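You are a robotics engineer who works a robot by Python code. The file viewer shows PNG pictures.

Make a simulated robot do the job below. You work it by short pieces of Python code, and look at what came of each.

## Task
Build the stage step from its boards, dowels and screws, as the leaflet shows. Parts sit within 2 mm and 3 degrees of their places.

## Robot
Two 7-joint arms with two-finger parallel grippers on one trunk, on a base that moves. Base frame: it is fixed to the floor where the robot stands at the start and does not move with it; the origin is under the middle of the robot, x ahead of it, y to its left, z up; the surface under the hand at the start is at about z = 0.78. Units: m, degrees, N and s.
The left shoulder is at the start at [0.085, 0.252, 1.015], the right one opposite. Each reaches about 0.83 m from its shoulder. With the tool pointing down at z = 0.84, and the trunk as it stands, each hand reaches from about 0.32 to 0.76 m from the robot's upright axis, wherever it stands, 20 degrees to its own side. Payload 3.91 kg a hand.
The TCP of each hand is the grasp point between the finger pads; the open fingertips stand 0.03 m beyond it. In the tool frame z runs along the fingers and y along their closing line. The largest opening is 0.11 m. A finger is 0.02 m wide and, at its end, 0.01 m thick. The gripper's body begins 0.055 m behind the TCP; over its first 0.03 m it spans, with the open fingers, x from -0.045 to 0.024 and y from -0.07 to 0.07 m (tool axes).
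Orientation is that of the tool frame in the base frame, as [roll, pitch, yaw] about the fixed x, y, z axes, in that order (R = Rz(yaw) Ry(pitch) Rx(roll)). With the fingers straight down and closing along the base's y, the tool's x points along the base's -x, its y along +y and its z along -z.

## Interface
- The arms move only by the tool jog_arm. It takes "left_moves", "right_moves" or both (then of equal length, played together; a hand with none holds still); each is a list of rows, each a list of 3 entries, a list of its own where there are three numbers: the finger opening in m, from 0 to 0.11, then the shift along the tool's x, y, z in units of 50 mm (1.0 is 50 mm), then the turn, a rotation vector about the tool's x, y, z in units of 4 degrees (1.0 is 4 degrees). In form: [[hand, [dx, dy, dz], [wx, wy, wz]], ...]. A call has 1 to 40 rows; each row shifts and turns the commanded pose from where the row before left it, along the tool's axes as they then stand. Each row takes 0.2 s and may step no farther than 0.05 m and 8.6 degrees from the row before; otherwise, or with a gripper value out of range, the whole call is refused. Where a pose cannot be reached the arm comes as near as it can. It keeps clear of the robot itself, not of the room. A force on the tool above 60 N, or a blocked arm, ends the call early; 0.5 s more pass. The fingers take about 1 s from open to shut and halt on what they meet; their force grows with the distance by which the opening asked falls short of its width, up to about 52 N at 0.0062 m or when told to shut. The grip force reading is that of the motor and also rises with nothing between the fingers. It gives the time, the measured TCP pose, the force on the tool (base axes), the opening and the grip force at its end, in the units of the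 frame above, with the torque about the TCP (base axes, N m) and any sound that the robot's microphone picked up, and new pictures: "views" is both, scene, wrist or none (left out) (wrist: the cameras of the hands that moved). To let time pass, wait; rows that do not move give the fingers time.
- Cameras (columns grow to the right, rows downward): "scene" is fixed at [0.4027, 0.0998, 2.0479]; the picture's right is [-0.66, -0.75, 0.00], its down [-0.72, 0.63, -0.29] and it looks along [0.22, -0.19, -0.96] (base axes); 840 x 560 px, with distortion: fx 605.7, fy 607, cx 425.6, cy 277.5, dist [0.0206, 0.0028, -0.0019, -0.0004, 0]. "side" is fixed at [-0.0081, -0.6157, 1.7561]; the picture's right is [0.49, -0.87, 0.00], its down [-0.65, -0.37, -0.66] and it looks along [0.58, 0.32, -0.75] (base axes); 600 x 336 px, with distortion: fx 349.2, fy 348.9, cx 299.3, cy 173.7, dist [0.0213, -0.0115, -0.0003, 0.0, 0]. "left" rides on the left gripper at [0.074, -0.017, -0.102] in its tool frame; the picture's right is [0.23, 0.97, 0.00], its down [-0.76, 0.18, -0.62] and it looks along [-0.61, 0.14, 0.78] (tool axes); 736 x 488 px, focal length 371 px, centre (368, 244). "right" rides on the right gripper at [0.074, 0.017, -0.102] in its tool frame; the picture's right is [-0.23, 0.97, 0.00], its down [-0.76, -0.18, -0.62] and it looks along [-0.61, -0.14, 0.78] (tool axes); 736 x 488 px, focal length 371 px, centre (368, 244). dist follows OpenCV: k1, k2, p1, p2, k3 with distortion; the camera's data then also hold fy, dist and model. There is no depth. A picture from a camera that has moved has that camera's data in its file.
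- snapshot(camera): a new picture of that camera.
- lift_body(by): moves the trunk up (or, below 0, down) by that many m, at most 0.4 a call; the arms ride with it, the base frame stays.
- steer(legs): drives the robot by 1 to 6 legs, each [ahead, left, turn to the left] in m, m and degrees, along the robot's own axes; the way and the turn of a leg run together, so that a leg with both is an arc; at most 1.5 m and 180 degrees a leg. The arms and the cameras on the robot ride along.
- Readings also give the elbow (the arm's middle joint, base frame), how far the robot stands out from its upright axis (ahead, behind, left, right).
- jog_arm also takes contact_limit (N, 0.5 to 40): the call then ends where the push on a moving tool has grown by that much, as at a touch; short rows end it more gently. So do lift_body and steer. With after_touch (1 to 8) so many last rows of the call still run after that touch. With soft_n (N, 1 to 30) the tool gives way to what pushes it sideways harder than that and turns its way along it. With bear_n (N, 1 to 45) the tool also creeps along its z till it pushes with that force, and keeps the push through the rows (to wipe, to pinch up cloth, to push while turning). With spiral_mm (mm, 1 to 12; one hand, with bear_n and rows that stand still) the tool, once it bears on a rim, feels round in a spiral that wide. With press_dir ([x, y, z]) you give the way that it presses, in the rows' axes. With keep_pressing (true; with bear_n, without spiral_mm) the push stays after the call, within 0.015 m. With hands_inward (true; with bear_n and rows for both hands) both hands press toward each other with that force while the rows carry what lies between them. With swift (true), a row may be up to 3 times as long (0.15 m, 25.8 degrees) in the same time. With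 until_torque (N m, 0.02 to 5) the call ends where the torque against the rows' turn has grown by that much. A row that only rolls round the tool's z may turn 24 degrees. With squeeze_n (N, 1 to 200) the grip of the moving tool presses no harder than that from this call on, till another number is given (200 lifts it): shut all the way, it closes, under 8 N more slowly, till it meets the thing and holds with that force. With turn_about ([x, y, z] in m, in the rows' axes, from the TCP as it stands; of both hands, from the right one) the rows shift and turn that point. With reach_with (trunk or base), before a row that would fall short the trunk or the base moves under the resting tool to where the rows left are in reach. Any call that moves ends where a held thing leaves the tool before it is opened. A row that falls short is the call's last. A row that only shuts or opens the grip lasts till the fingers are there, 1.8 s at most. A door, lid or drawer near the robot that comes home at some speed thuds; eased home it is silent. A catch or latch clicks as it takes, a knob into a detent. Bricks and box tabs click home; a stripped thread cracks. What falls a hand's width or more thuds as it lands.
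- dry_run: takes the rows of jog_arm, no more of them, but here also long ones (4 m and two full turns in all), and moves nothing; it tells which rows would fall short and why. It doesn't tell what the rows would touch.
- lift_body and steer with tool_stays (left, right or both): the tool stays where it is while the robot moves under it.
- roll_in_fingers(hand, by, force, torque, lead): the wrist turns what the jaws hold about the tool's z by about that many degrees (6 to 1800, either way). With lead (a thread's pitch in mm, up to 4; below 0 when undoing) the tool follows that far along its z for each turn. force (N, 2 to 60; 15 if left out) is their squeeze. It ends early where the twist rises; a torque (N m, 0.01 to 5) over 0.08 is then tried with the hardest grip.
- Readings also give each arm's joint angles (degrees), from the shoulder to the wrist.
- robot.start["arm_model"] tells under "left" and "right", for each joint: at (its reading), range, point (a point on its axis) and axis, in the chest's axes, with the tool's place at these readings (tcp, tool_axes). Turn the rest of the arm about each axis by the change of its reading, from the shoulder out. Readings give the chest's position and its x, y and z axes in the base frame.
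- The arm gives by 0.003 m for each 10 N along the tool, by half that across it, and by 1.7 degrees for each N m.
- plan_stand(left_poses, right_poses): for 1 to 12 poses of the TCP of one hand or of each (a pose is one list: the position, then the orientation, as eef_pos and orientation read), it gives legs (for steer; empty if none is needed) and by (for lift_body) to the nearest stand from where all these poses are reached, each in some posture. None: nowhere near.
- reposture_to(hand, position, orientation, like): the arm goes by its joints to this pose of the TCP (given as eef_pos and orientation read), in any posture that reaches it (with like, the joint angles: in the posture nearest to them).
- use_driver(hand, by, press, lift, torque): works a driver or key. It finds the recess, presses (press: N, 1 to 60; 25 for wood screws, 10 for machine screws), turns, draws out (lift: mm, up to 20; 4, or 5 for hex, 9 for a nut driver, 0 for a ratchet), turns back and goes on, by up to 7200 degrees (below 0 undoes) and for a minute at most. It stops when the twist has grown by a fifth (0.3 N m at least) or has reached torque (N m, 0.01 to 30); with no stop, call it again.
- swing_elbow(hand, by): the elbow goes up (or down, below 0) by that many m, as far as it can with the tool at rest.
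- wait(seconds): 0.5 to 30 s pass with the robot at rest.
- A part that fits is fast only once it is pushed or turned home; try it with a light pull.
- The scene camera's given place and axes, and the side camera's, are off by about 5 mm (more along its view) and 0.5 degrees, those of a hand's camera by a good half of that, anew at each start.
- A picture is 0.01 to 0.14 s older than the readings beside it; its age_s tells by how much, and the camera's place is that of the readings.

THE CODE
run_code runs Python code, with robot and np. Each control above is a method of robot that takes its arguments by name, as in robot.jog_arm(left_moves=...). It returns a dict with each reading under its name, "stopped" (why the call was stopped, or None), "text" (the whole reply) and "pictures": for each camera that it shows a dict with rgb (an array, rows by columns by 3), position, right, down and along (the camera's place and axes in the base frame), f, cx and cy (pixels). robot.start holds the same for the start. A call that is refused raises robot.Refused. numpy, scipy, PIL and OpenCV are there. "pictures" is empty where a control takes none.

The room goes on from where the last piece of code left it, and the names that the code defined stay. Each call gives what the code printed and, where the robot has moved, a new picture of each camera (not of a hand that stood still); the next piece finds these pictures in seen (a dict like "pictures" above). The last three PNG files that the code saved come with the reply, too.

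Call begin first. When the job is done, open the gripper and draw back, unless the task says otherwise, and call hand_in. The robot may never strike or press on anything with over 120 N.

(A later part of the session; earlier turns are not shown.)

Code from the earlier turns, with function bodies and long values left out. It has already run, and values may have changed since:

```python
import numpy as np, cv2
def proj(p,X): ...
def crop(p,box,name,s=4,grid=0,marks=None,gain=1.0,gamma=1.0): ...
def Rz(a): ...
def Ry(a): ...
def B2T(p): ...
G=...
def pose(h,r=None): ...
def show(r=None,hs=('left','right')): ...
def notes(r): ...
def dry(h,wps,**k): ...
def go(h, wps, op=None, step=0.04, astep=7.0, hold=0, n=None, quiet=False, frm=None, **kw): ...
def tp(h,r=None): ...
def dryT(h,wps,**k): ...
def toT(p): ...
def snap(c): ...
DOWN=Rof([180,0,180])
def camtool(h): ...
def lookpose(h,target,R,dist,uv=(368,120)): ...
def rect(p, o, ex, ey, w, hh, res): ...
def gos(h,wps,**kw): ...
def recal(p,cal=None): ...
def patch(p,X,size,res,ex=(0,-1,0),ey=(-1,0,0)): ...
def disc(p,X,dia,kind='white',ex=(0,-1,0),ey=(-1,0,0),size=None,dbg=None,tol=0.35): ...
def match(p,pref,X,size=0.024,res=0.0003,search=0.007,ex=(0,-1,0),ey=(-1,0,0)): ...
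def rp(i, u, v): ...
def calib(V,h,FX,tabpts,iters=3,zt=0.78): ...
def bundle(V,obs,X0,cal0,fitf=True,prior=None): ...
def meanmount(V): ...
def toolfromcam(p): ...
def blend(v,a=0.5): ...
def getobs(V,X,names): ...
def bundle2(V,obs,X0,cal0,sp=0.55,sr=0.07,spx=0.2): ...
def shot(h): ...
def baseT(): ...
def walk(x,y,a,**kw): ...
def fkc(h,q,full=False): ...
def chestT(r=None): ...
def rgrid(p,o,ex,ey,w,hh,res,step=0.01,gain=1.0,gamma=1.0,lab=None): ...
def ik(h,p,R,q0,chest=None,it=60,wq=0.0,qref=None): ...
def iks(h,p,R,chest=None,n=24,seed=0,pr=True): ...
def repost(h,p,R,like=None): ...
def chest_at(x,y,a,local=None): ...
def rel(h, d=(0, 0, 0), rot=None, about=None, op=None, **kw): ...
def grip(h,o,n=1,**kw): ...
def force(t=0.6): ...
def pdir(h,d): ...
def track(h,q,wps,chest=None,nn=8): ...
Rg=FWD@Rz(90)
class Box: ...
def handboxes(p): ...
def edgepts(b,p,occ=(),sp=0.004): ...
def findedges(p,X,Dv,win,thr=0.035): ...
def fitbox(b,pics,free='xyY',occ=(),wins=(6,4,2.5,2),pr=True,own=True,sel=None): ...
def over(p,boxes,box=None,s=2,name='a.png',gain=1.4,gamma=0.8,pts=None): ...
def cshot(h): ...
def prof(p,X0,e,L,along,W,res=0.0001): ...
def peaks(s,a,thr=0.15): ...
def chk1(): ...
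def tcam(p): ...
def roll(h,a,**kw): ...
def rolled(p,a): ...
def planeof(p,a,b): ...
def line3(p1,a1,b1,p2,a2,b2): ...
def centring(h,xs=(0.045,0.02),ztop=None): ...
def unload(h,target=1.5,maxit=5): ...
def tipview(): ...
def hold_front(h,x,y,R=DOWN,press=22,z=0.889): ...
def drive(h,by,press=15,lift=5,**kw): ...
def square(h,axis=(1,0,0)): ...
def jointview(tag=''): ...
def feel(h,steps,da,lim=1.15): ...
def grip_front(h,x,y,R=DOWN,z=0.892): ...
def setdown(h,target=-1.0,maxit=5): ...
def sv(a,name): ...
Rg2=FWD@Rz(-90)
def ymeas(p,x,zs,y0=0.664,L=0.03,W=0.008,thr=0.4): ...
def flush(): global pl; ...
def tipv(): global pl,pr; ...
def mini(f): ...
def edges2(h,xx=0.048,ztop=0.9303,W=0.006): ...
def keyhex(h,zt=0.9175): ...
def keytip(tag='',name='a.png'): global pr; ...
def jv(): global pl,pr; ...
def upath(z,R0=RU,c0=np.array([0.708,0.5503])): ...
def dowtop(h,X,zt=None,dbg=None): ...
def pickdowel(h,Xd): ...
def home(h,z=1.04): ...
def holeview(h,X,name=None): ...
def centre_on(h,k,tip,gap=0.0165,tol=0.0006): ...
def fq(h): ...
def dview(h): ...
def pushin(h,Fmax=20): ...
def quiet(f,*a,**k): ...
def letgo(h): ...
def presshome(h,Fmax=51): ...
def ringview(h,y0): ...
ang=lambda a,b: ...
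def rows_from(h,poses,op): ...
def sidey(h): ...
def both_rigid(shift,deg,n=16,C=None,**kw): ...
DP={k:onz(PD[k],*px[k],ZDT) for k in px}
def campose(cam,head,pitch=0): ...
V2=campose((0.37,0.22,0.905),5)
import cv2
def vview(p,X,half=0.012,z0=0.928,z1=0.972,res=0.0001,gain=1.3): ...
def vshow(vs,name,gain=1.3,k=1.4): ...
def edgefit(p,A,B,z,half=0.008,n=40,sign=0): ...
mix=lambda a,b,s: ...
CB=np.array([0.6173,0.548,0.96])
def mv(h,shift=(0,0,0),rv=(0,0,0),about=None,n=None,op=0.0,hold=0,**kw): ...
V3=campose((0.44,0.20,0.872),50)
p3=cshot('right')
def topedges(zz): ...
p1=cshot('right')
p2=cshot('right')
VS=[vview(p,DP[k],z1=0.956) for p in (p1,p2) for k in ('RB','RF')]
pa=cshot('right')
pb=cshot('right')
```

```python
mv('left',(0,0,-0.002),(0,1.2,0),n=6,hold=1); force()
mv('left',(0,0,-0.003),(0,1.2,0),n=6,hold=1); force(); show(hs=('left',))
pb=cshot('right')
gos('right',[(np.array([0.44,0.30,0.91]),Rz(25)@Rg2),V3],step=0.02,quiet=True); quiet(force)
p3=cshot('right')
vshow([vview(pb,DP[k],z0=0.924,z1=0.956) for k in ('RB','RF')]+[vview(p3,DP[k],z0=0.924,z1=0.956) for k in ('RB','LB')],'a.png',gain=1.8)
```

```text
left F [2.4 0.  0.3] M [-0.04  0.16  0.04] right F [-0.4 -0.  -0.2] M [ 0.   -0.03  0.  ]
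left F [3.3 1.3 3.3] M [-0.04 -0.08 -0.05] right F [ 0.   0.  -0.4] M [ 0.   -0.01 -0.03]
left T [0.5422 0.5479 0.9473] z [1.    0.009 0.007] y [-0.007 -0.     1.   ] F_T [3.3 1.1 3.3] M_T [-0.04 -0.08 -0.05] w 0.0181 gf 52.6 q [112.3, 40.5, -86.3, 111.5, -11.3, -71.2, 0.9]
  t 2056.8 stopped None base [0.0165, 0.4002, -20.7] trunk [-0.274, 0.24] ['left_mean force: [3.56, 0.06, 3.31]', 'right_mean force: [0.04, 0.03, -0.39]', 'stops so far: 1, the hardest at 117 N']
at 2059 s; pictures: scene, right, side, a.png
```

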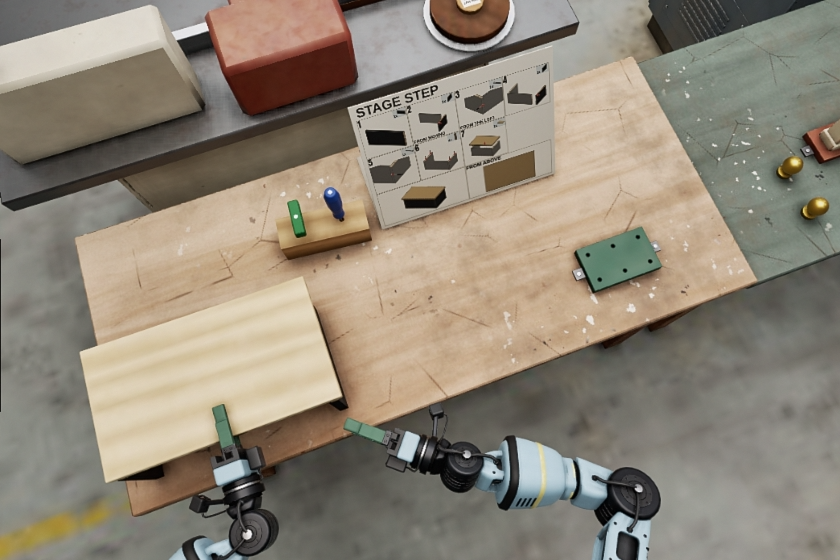

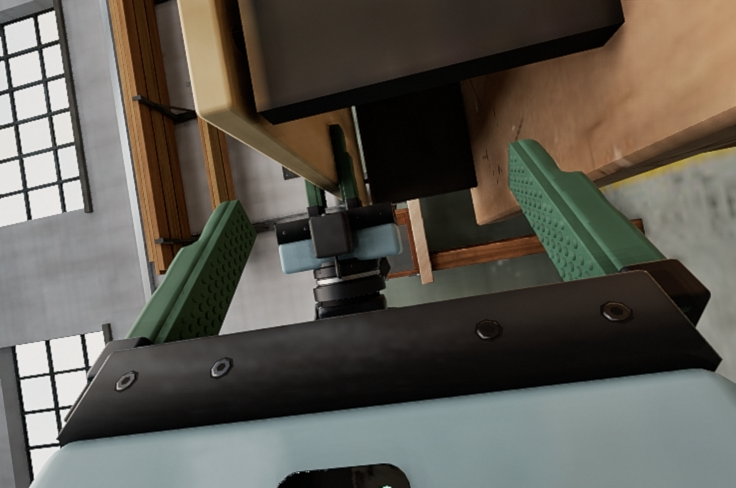

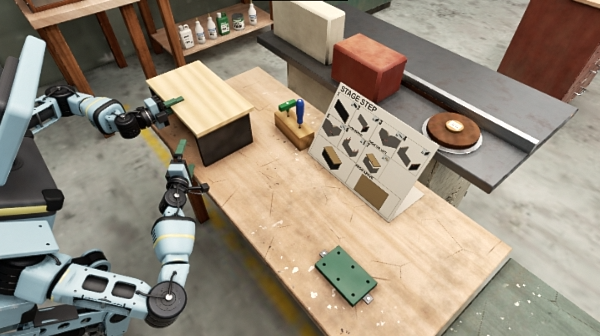

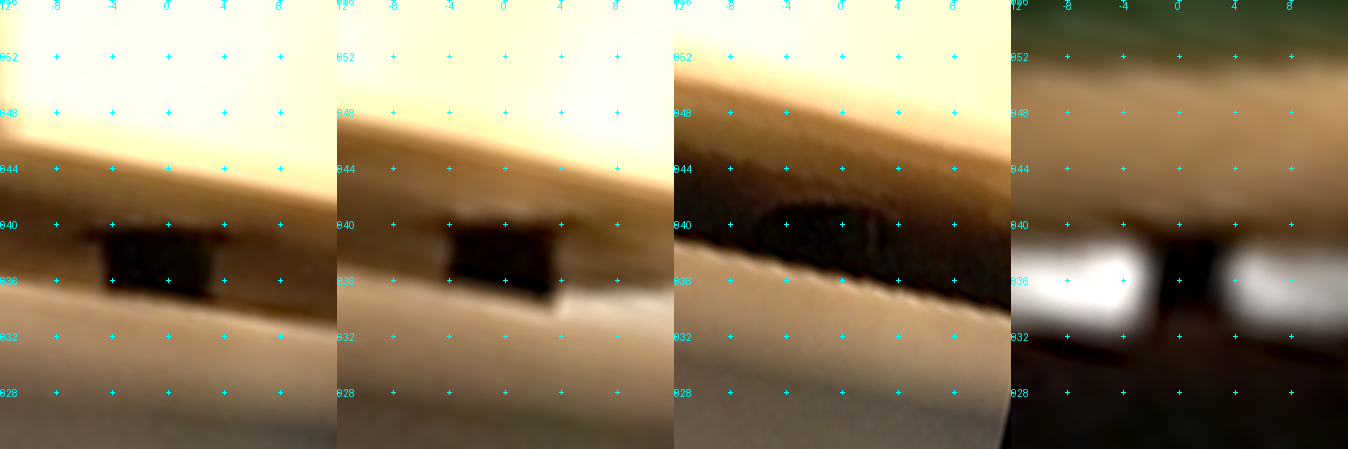

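```python
mv('left',(-0.0003,0,0.002),n=2)
quiet(grip,'left',0.03,n=3); quiet(grip,'left',0.06,n=3); force()
gos('left',[(np.array([0.44,0.548,0.948]),Rg)],op=0.06,step=0.008,contact_limit=5,quiet=True); print(G.last['stopped'])
gos('right',[(np.array([0.42,0.26,0.92]),V3[1]),(np.array([0.40,0.18,1.03]),Rz(20)@Ry(30)@Rg2)],step=0.03,quiet=True)
b=baseT()
for h,s in (('left',1),('right',-1)):
    print(h,dryT(h,[(np.array([0.42,b[1]+s*0.21,1.04]),None),(np.array([b[0]+0.48,b[1]+s*0.22,1.04]),DOWN)],step=0.1,astep=15))
show()
```

```text
left F [-0.  -0.4  0.1] M [-0.    0.01 -0.01] right F [-0.3 -0.4  0.1] M [ 0.04 -0.03  0.  ]
None
left every row is in reach
right every row is in reach
left T [0.44   0.5488 0.9474] z [ 0.999 -0.002 -0.045] y [ 0.045 -0.     0.999] F_T [-0.3  0.1 -0.4] M_T [ 0.02 -0.02  0.02] w 0.0599 gf 0.1 q [110.0, 46.4, -85.8, 133.0, -9.4, -85.8, -2.3]
right T [0.4015 0.1816 1.03  ] z [ 0.815  0.295 -0.498] y [-0.467 -0.176 -0.867] F_T [ 0.1 -0.3  0.2] M_T [ 0.03  0.04 -0.01] w 0.11 gf 0.1 q [126.2, 61.4, -67.9, 133.6, 57.8, -70.1, -33.6]
  t 2071.0 stopped None base [0.0165, 0.4002, -20.7] trunk [-0.274, 0.241] ["right joints allow a turn about the tool's z of: [240.0, -150.0]", 'stops so far: 1, the hardest at 117 N']
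at 2071 s; pictures: scene, right, left, side
```

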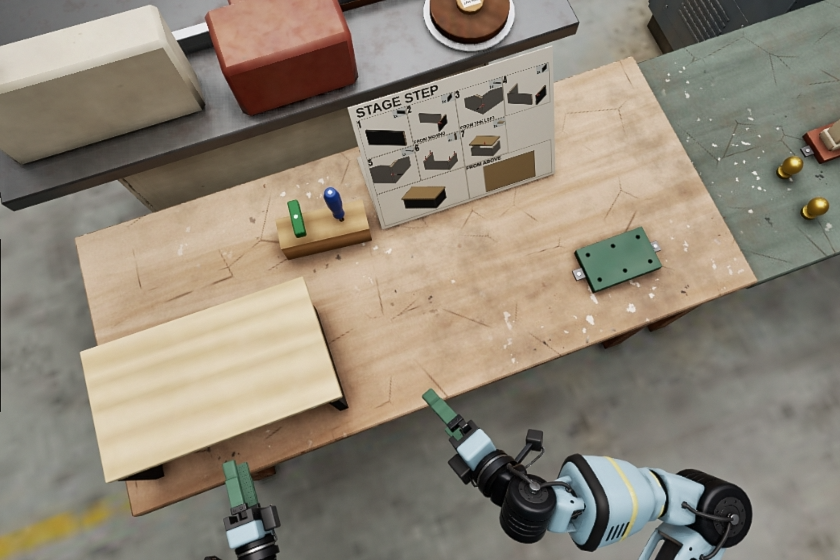

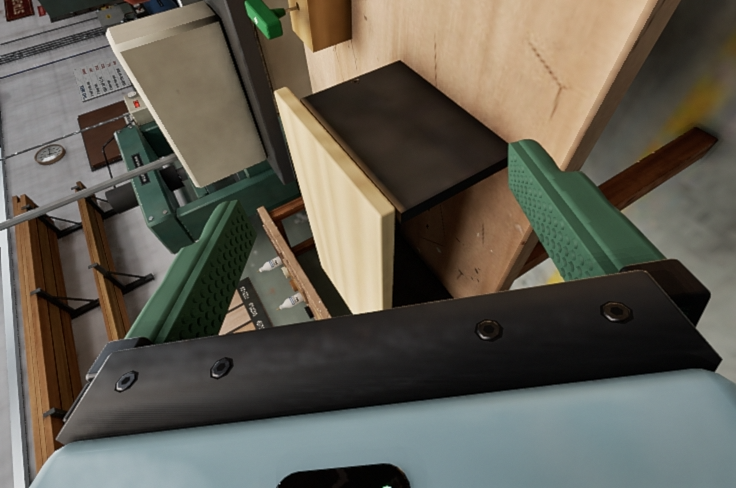

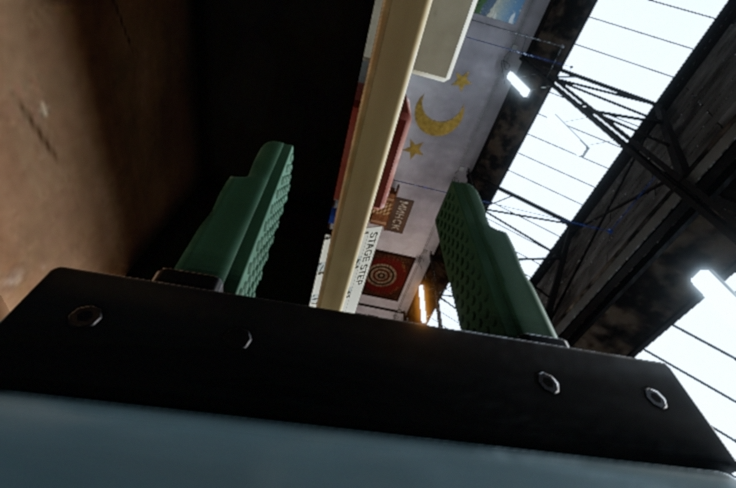

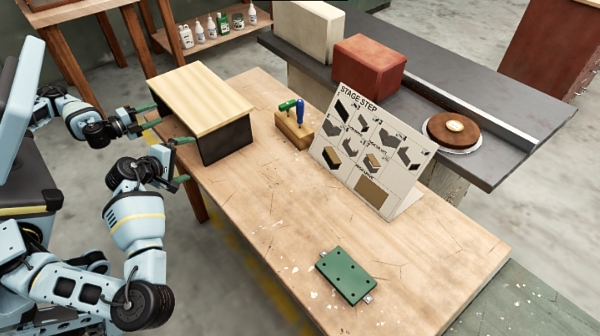

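```python
for h,s in (('left',1),('right',-1)):
    gos(h,[(np.array([0.42,b[1]+s*0.21,1.04]),None),(np.array([b[0]+0.48,b[1]+s*0.22,1.04]),DOWN)],op=0.02,step=0.03,quiet=True)
show()
walk(0.06,0.548,0)
for h,y in (('left',0.729),('right',0.367)):
    gos(h,[(np.array([0.617,y,1.03]),DOWN),(np.array([0.617,y,1.0]),DOWN)],op=0.0,step=0.02,quiet=True)
    quiet(grip,h,0.0,n=2)
    mv(h,(0,0,-0.02),n=10,contact_limit=3); print(tp(h)[0])
force(); show()
```

```text
left T [0.3523 0.5982 1.04  ] z [-0.     0.003 -1.   ] y [-0.     1.     0.003] F_T [0.2 0.2 0.7] M_T [ 0.    0.02 -0.01] w 0.02 gf 0.1 q [146.7, 43.5, -81.4, 101.9, 111.3, -109.3, 63.3]
right T [0.3515 0.1585 1.0389] z [-0.005  0.002 -1.   ] y [0.007 1.    0.002] F_T [ 0.1 -0.1  0. ] M_T [ 0.02 -0.02 -0.01] w 0.02 gf 0.0 q [147.4, 44.7, -82.5, 102.2, 111.9, -108.9, 62.7]
  t 2079.9 stopped None base [0.0165, 0.4002, -20.7] trunk [-0.274, 0.241] ["right joints allow a turn about the tool's z of: [110.0, -230.0]", 'stops so far: 1, the hardest at 117 N']
base [0.0654 0.544  0.1   ] None ['stops so far: 1, the hardest at 117 N']
stopped in row 9 (left hand): the force on the tool changed by as much as was asked; the commanded pose now lies on the row's line, as far along as the tool got
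[0.6178 0.7283 0.9877]
stopped in row 9 (right hand): the force on the tool changed by as much as was asked; the commanded pose now lies on the row's line, as far along as the tool got
[0.6163 0.367  0.986 ]
left F [-0.5  0.1  0.4] M [0.   0.   0.02] right F [0.3 0.  0.5] M [ 0.04 -0.01  0.03]
left T [0.6179 0.7282 0.9877] z [-0.     0.003 -1.   ] y [-0.003  1.     0.003] F_T [ 0.5 -0.4  0.4] M_T [0.   0.   0.02] w 0.0 gf 40.1 q [142.4, 34.3, -88.6, 88.6, 104.4, -101.7, 56.0]
right T [0.6163 0.3671 0.986 ] z [-0.003  0.    -1.   ] y [0.003 1.    0.   ] F_T [ 0.4 -0.1  0.2] M_T [ 0.04 -0.01  0.03] w 0.0 gf 38.8 q [140.7, 33.8, -85.9, 88.8, 103.4, -103.1, 57.4]
  t 2092.2 stopped None base [0.2562, 0.4845, -20.9] trunk [-0.278, 0.236] ['left_mean force: [-0.37, 0.3, 0.36]', 'right_mean force: [0.25, -0.07, 0.54]', 'stops so far: 1, the hardest at 117 N']
at 2092 s; pictures: scene, right, left, side
```

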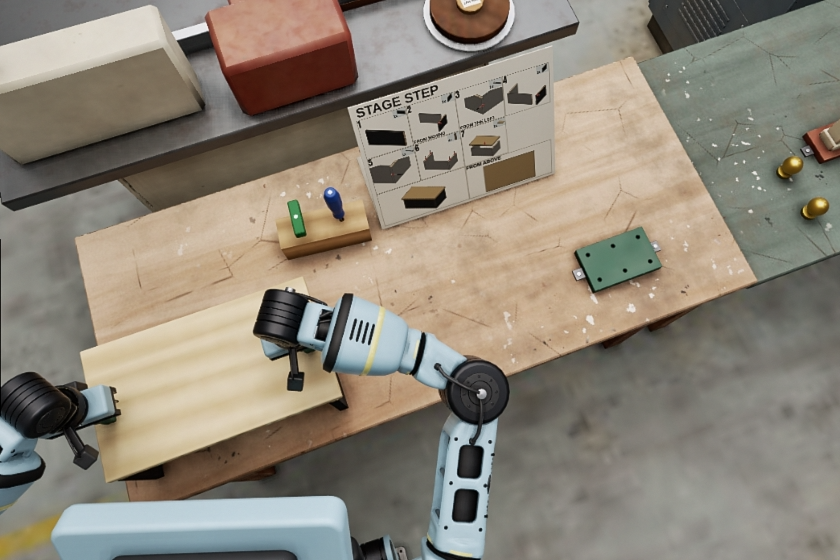

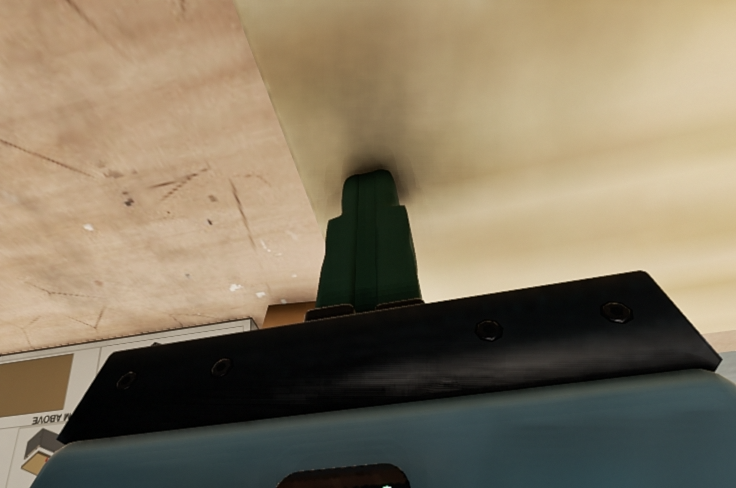

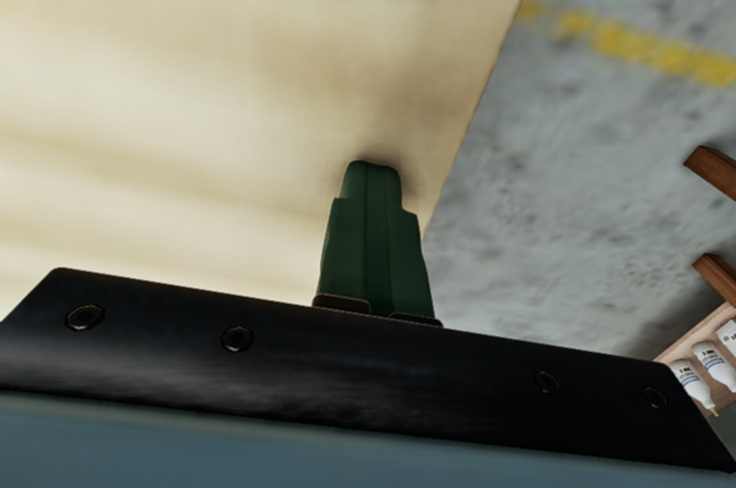

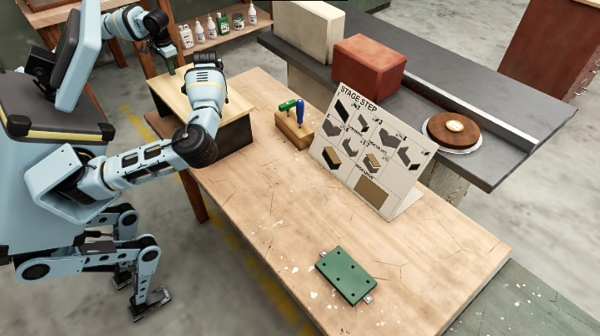

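```python
def step2(dl,dr,n=3):
    kw={}
    for h,d in (('left',dl),('right',dr)):
        R=tp(h)[1]; v=R.T@np.array(d,float)/0.05/n
        kw[h+'_moves']=[[0.0,[float(x) for x in v],[0,0,0]]]*n+[[0.0,[0,0,0],[0,0,0]]]*3
    r=robot.jog_arm(**kw); G.last=r
    st=r['stopped']; F={h:B2T@np.array(r[h+'_mean force']) if (h+'_mean force') in r else None for h in ('left','right')} if False else quiet(force)
    print('L',tp('left')[0],F['left'][0].round(1),'R',tp('right')[0],F['right'][0].round(1),st or '',G.last['stopped'] or '')
    return F['left'][0],F['right'][0],st or G.last['stopped']
FL=FR=np.zeros(3)
for i in range(12):
    dl=0.004 if FL[2]<36 else 0; dr=0.004 if FR[2]<36 else 0
    if dl==0 and dr==0: break
    FL,FR,st=step2((0,0,-dl),(0,0,-dr))
    if st or np.linalg.norm(FL[:2])>10 or np.linalg.norm(FR[:2])>10: break
```

```text
L [0.6177 0.7282 0.9876] [1.4 0.2 5.7] R [0.616  0.3672 0.9856] [ 1.  -0.4  7.4]  
L [0.6182 0.7292 0.9849] [ 2.9  0.2 11.4] R [0.6163 0.3673 0.9846] [ 2.2 -0.5 13.1]  
L [0.6168 0.7297 0.9848] [ 3.9  1.  16.4] R [0.6167 0.3671 0.9838] [ 3.1 -0.6 16.5]  
L [0.618  0.7294 0.9831] [ 5.2  1.  21.9] R [0.6159 0.3673 0.9823] [ 4.2 -1.1 23.8]  
L [0.618  0.7306 0.9819] [ 6.6  1.3 26.8] R [0.616  0.3678 0.981 ] [ 4.9 -1.4 29.2]  
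L [0.6181 0.7297 0.981 ] [ 7.4  2.  31.9] R [0.6151 0.3674 0.9805] [ 6.  -2.  33.6]  
L [0.6179 0.7297 0.9805] [ 8.2  2.5 37.8] R [0.6151 0.3674 0.9801] [ 6.2 -4.7 40.6]
at 2106 s; pictures: scene, right, left, side
```

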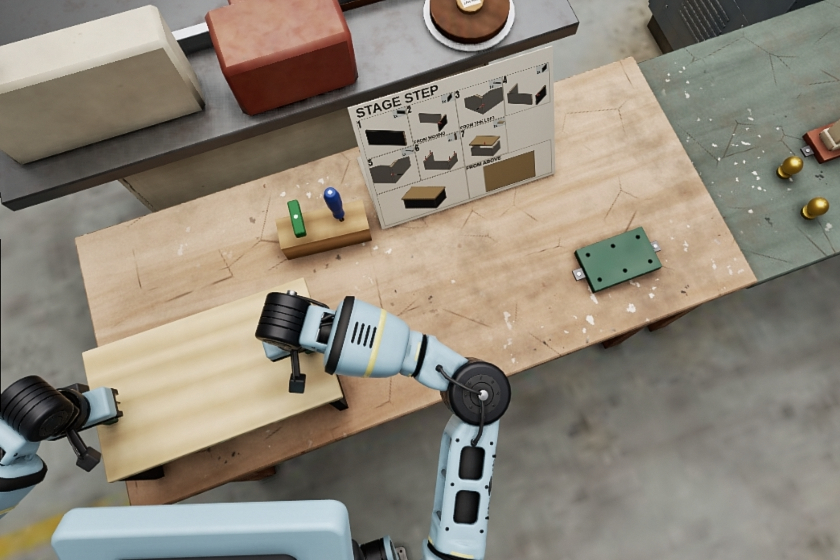

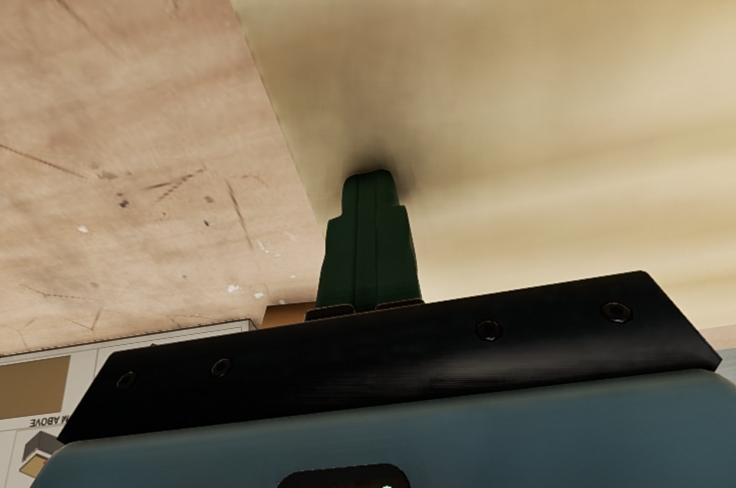

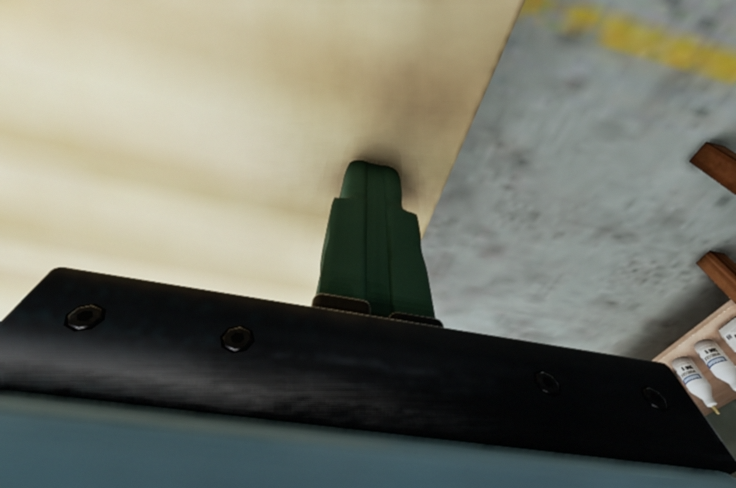

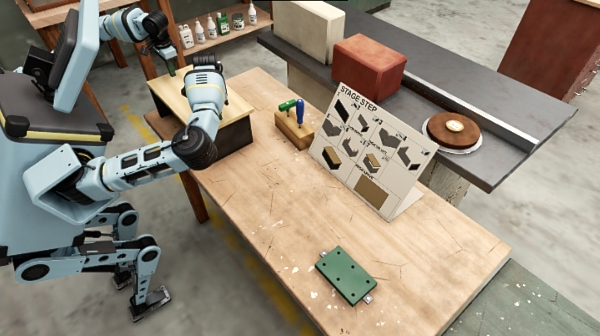

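```python
def pressat(x,Ft=37,ys=(0.731,0.365)):
    for h,y in (('left',ys[0]),('right',ys[1])):
        P=tp(h)[0]; mv(h,(x-P[0],y-P[1],0.992-P[2]),n=5)
        quiet(mv,h,(0,0,-0.02),n=10,contact_limit=3); print(h,'touch',tp(h)[0])
    FL=FR=np.zeros(3)
    for i in range(14):
        d=[]
        for F in (FL,FR):
            dz=0 if F[2]>=Ft else (0.005 if F[2]<Ft-14 else 0.003)
            d.append((dz*0.06+F[0]*0.00012,F[1]*0.00012,-dz))
        if FL[2]>=Ft and FR[2]>=Ft: break
        FL,FR,st=step2(d[0],d[1])
        if st or np.linalg.norm(FL[:2])>10 or np.linalg.norm(FR[:2])>10: break
    step2((0,0,0.034),(0,0,0.034),n=6)
step2((0,0,0.034),(0,0,0.034),n=6)
pressat(0.556)
```

```text
L [0.6193 0.7285 0.9938] [-0.  -0.   0.1] R [0.6179 0.3688 0.9927] [0.2 0.2 0. ]  
left touch [0.5547 0.7313 0.9801]
right touch [0.5567 0.3657 0.9806]
L [0.5575 0.7316 0.9804] [-0.8  1.2 10.4] R [0.5566 0.3658 0.9805] [ 2.2 -1.1 10.1]  
L [0.5572 0.7317 0.9805] [ 2.9  1.7 20. ] R [0.5565 0.3657 0.9805] [ 1.7 -3.5 20.8]  
L [0.5572 0.7318 0.9804] [ 1.5  0.5 29.4] R [0.5564 0.3656 0.9805] [ 3.1 -1.4 29.8]  
L [0.5571 0.7317 0.9804] [ 3.7  3.  37.1] R [0.5564 0.3656 0.9805] [ 1.6 -0.8 33.2]  
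L [0.5571 0.7317 0.9805] [ 3.6  0.8 36.6] R [0.5563 0.3656 0.9805] [ 2.4 -1.8 40.7]  
L [0.5571 0.7317 0.9804] [ 1.1  2.5 40.8] R [0.5563 0.3656 0.9805] [ 3.3 -1.5 40.5]  
L [0.5589 0.7316 0.9935] [-0.1  0.1  0.2] R [0.5595 0.3658 0.9936] [-0.2 -0.1 -0.1]
at 2129 s; pictures: scene, right, left, side
```

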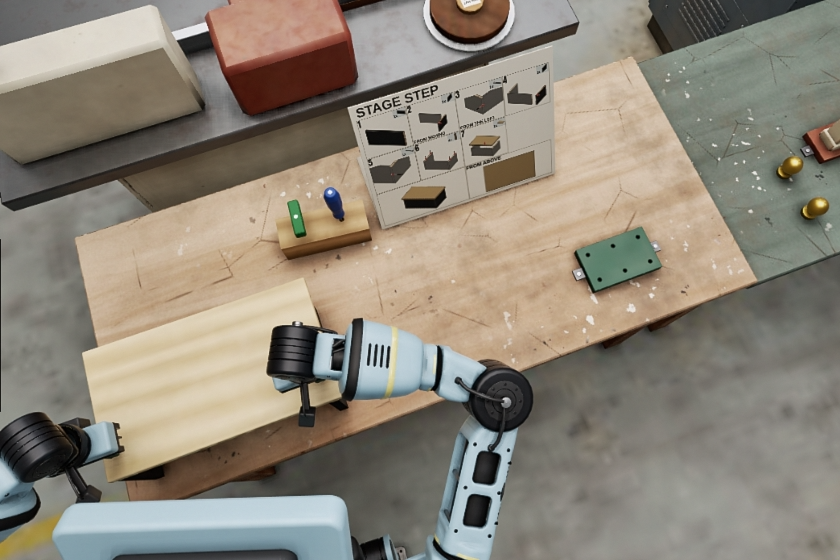

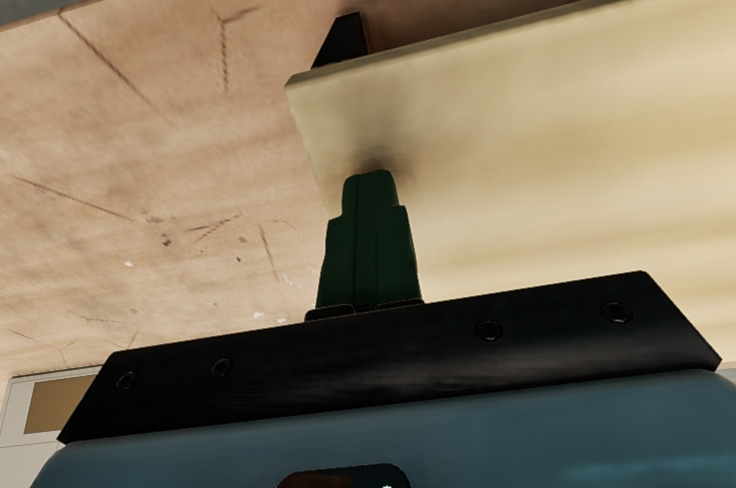

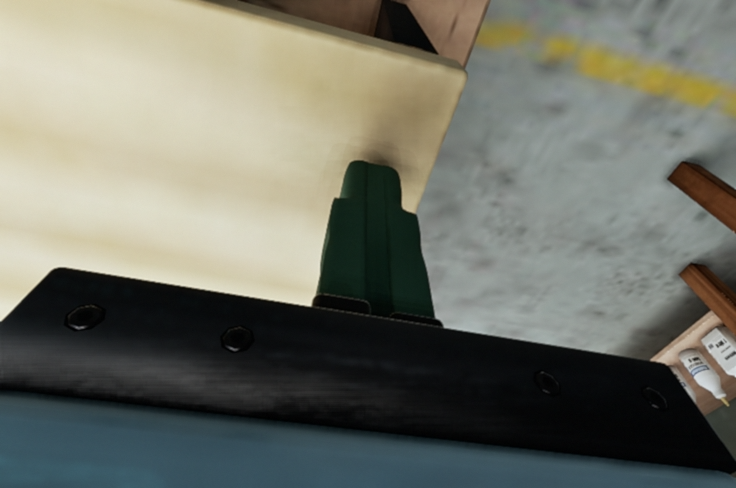

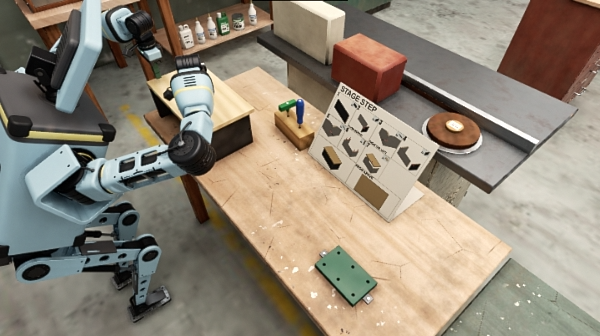

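```python
pressat(0.682)
for h in ('left','right'): mv(h,(0,0,0.04),n=3)
```

```text
left touch [0.681  0.731  0.9808]
right touch [0.6818 0.3642 0.9798]
L [0.6809 0.7312 0.9807] [ 2.4 -0.2  9. ] R [0.6816 0.3641 0.9797] [3.2 1.5 9.1]  
L [0.6809 0.7312 0.9807] [ 1.7  2.1 17.5] R [0.6815 0.3641 0.9797] [ 5.  -0.7 17.8]  
L [0.6808 0.7312 0.9808] [ 3.9  0.1 25.8] R [0.6814 0.3641 0.9797] [ 4.2 -1.  26.4]  
L [0.6807 0.7312 0.9808] [ 3.   2.  29.8] R [0.6814 0.3641 0.9797] [ 3.5 -2.5 33.1]  
L [0.6808 0.7312 0.9807] [ 0.5  1.  35.3] R [0.6811 0.3658 0.9791] [ 6.1 -0.9 35.9]  
L [0.6806 0.7313 0.9808] [ 3.2  1.6 39.7] R [0.6812 0.3658 0.9791] [ 3.6 -2.7 42.7]  
L [0.686  0.7336 0.9887] [-0.3  0.4  0. ] R [0.6862 0.3644 0.9903] [ 0.1 -0.   0. ]
at 2153 s; pictures: scene, right, left, side
```

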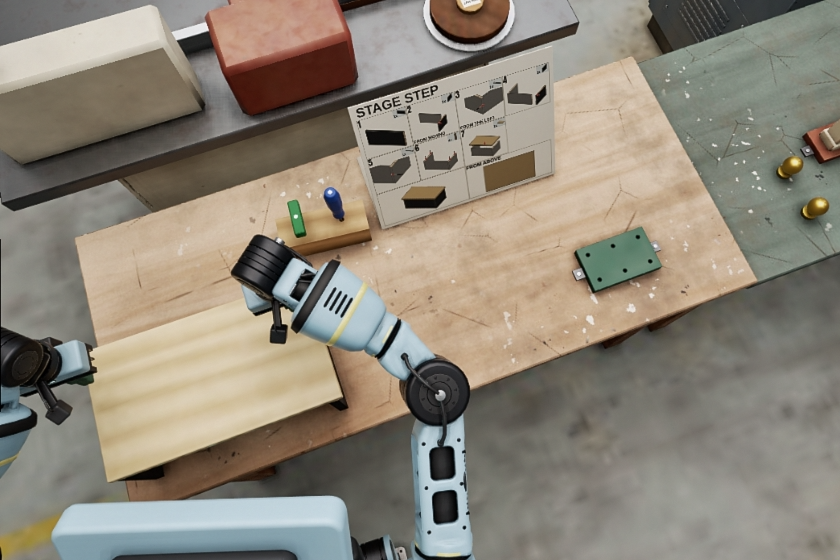

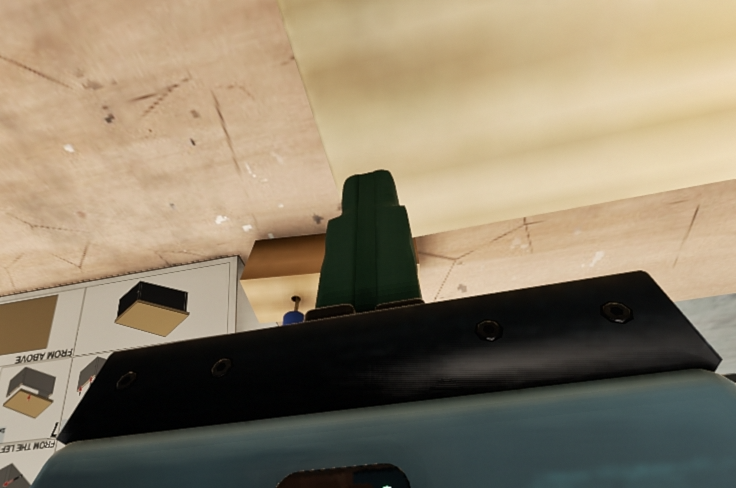

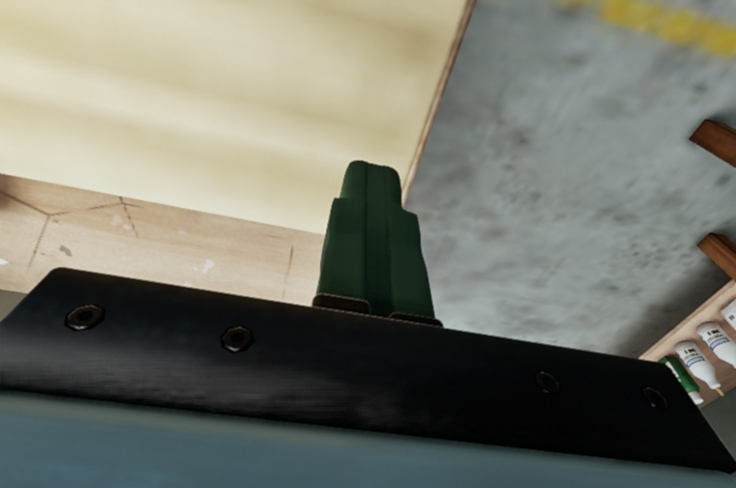

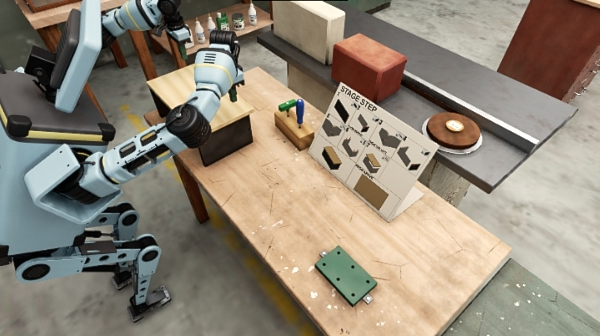

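```python
home('left'); home('right')
walk(-0.20,0.548,0)
def camposeL(cam,head,pitch=0):
    R=Rz(head)@Ry(-pitch)@Rg
    return np.array(cam)-R@[0.074,-0.017,-0.102],R
VR=campose((0.345,0.25,0.929),8); VL=camposeL((0.345,0.846,0.929),-8); print(VR[0],VL[0])
WR=[(np.array([0.36,0.30,1.02]),Ry(45)@Rg2),VR]; WL=[(np.array([0.36,0.796,1.02]),Ry(45)@Rg),VL]
print(dryT('right',WR,step=0.1,astep=15)); print(dryT('left',WL,step=0.1,astep=15))
gos('right',WR,op=0.09,step=0.03,quiet=True); gos('left',WL,op=0.09,step=0.03,quiet=True); quiet(force); show()
pr=cshot('right'); pl=cshot('left')
vshow([vview(pr,(0.512,0.357,0),half=0.035,z0=0.91,z1=0.96,res=0.00015),vview(pl,(0.512,0.739,0),half=0.035,z0=0.91,z1=0.96,res=0.00015)],'a.png',gain=1.6)
```

```text
base [-0.201   0.5517  0.2   ] None ['stops so far: 1, the hardest at 117 N']
[0.4357 0.3375 0.946 ] [0.4357 0.7585 0.946 ]
every row is in reach
every row is in reach
left T [0.4364 0.7576 0.9453] z [ 0.99  -0.143 -0.005] y [0.005 0.001 1.   ] F_T [ 0.4 -0.  -0.4] M_T [-0.01  0.01  0.03] w 0.0898 gf 0.0 q [117.6, 53.7, -93.9, 119.5, -12.3, -58.1, 7.5]
right T [0.4344 0.3384 0.9431] z [ 0.99   0.141 -0.002] y [-0.001 -0.004 -1.   ] F_T [0.4 0.8 0.6] M_T [-0.02  0.02  0.01] w 0.0897 gf 0.0 q [115.5, 54.7, -92.2, 120.3, -13.1, -58.6, 6.5]
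  t 2170.1 stopped None base [0.0097, 0.5873, -20.8] trunk [-0.277, 0.237] ['left_mean force: [-0.49, -0.13, 0.06]', 'right_mean force: [-0.17, 0.31, 0.15]', 'stops so far: 1, the hardest at 117 N']
at 2170 s; pictures: scene, right, left, side, a.png
```

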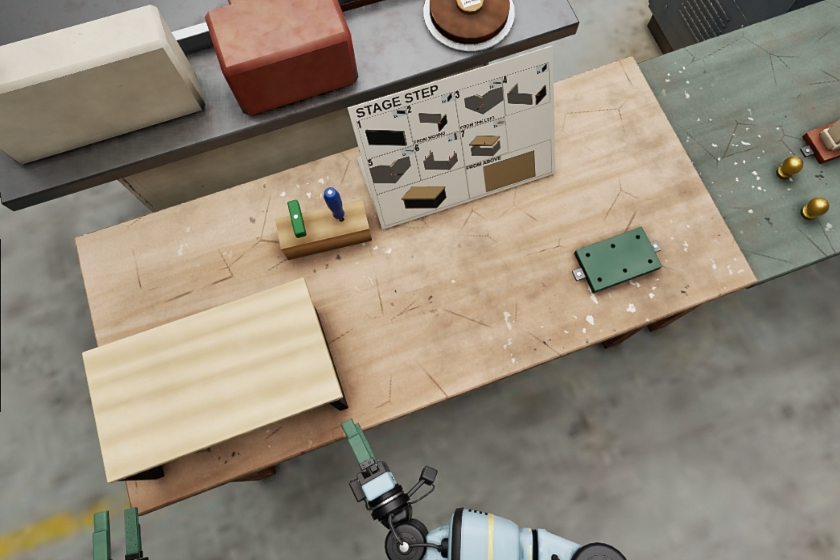

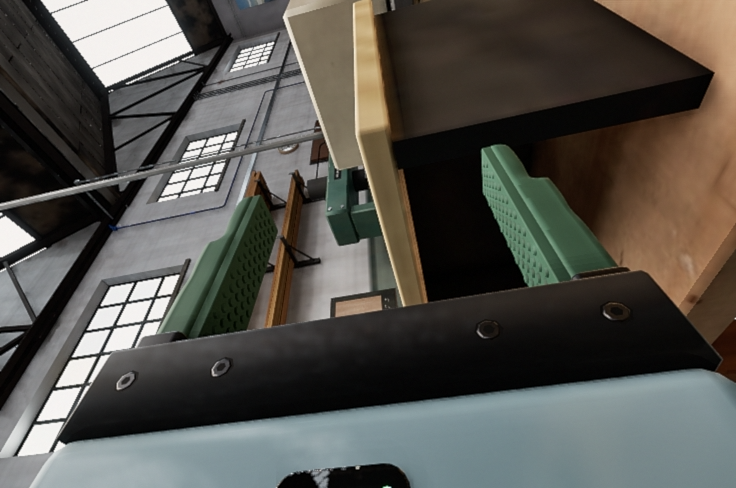

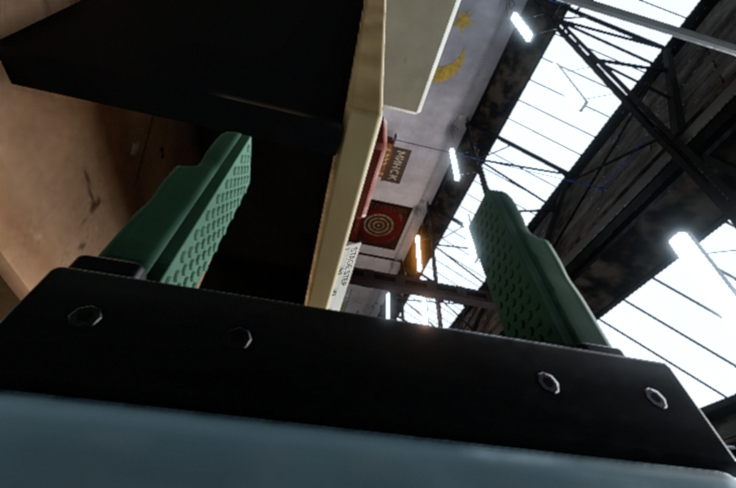

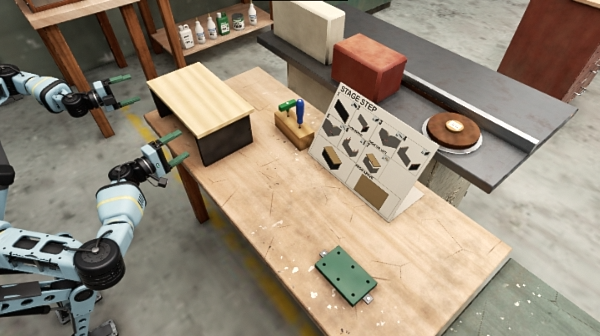

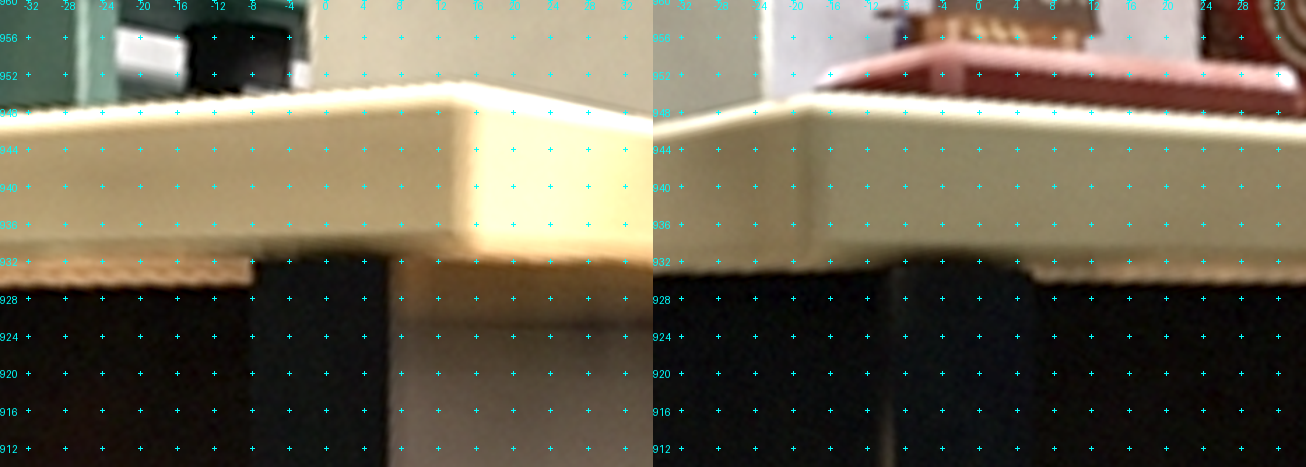

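```python
ims=[]
for dz in (0.002,0.002,0.002):
    mv('left',(0,0,dz),op=0.09,hold=2); p=cshot('left'); print(p['position'])
    ims.append(np.array(crop(p,(280,0,400,310),None,3,grid=50,gain=2.0,gamma=0.7)))
sv(np.hstack(ims),'b.png')
V4=campose((0.56,0.11,0.928),50)
gos('right',[(np.array([0.43,0.25,0.945]),Rz(25)@Rg2),V4],op=0.11,step=0.03,quiet=True); quiet(force)
pr=cshot('right'); print(pr['position'])
# plane of the right side's outer face
xs=np.arange(0.49,0.78,0.0002); zs=np.arange(0.965,0.775,-0.0002); Xg,Zg=np.meshgrid(xs,zs)
uv=np.array(proj(pr,np.stack([Xg,np.full(Xg.shape,0.348),Zg],-1).reshape(-1,3))).reshape(len(zs),len(xs),2).astype(np.float32)
im=cv2.remap(np.asarray(pr['rgb']),uv[...,0],uv[...,1],cv2.INTER_CUBIC); sv((255*(im/255.)**0.7).astype(np.uint8),'a.png')
```

```text
[0.35   0.8426 0.9326]
[0.3506 0.8425 0.9336]
[0.3497 0.8425 0.9358]
[0.5598 0.1035 0.9295]
at 2175 s; pictures: scene, right, left, side, b.png, a.png
```

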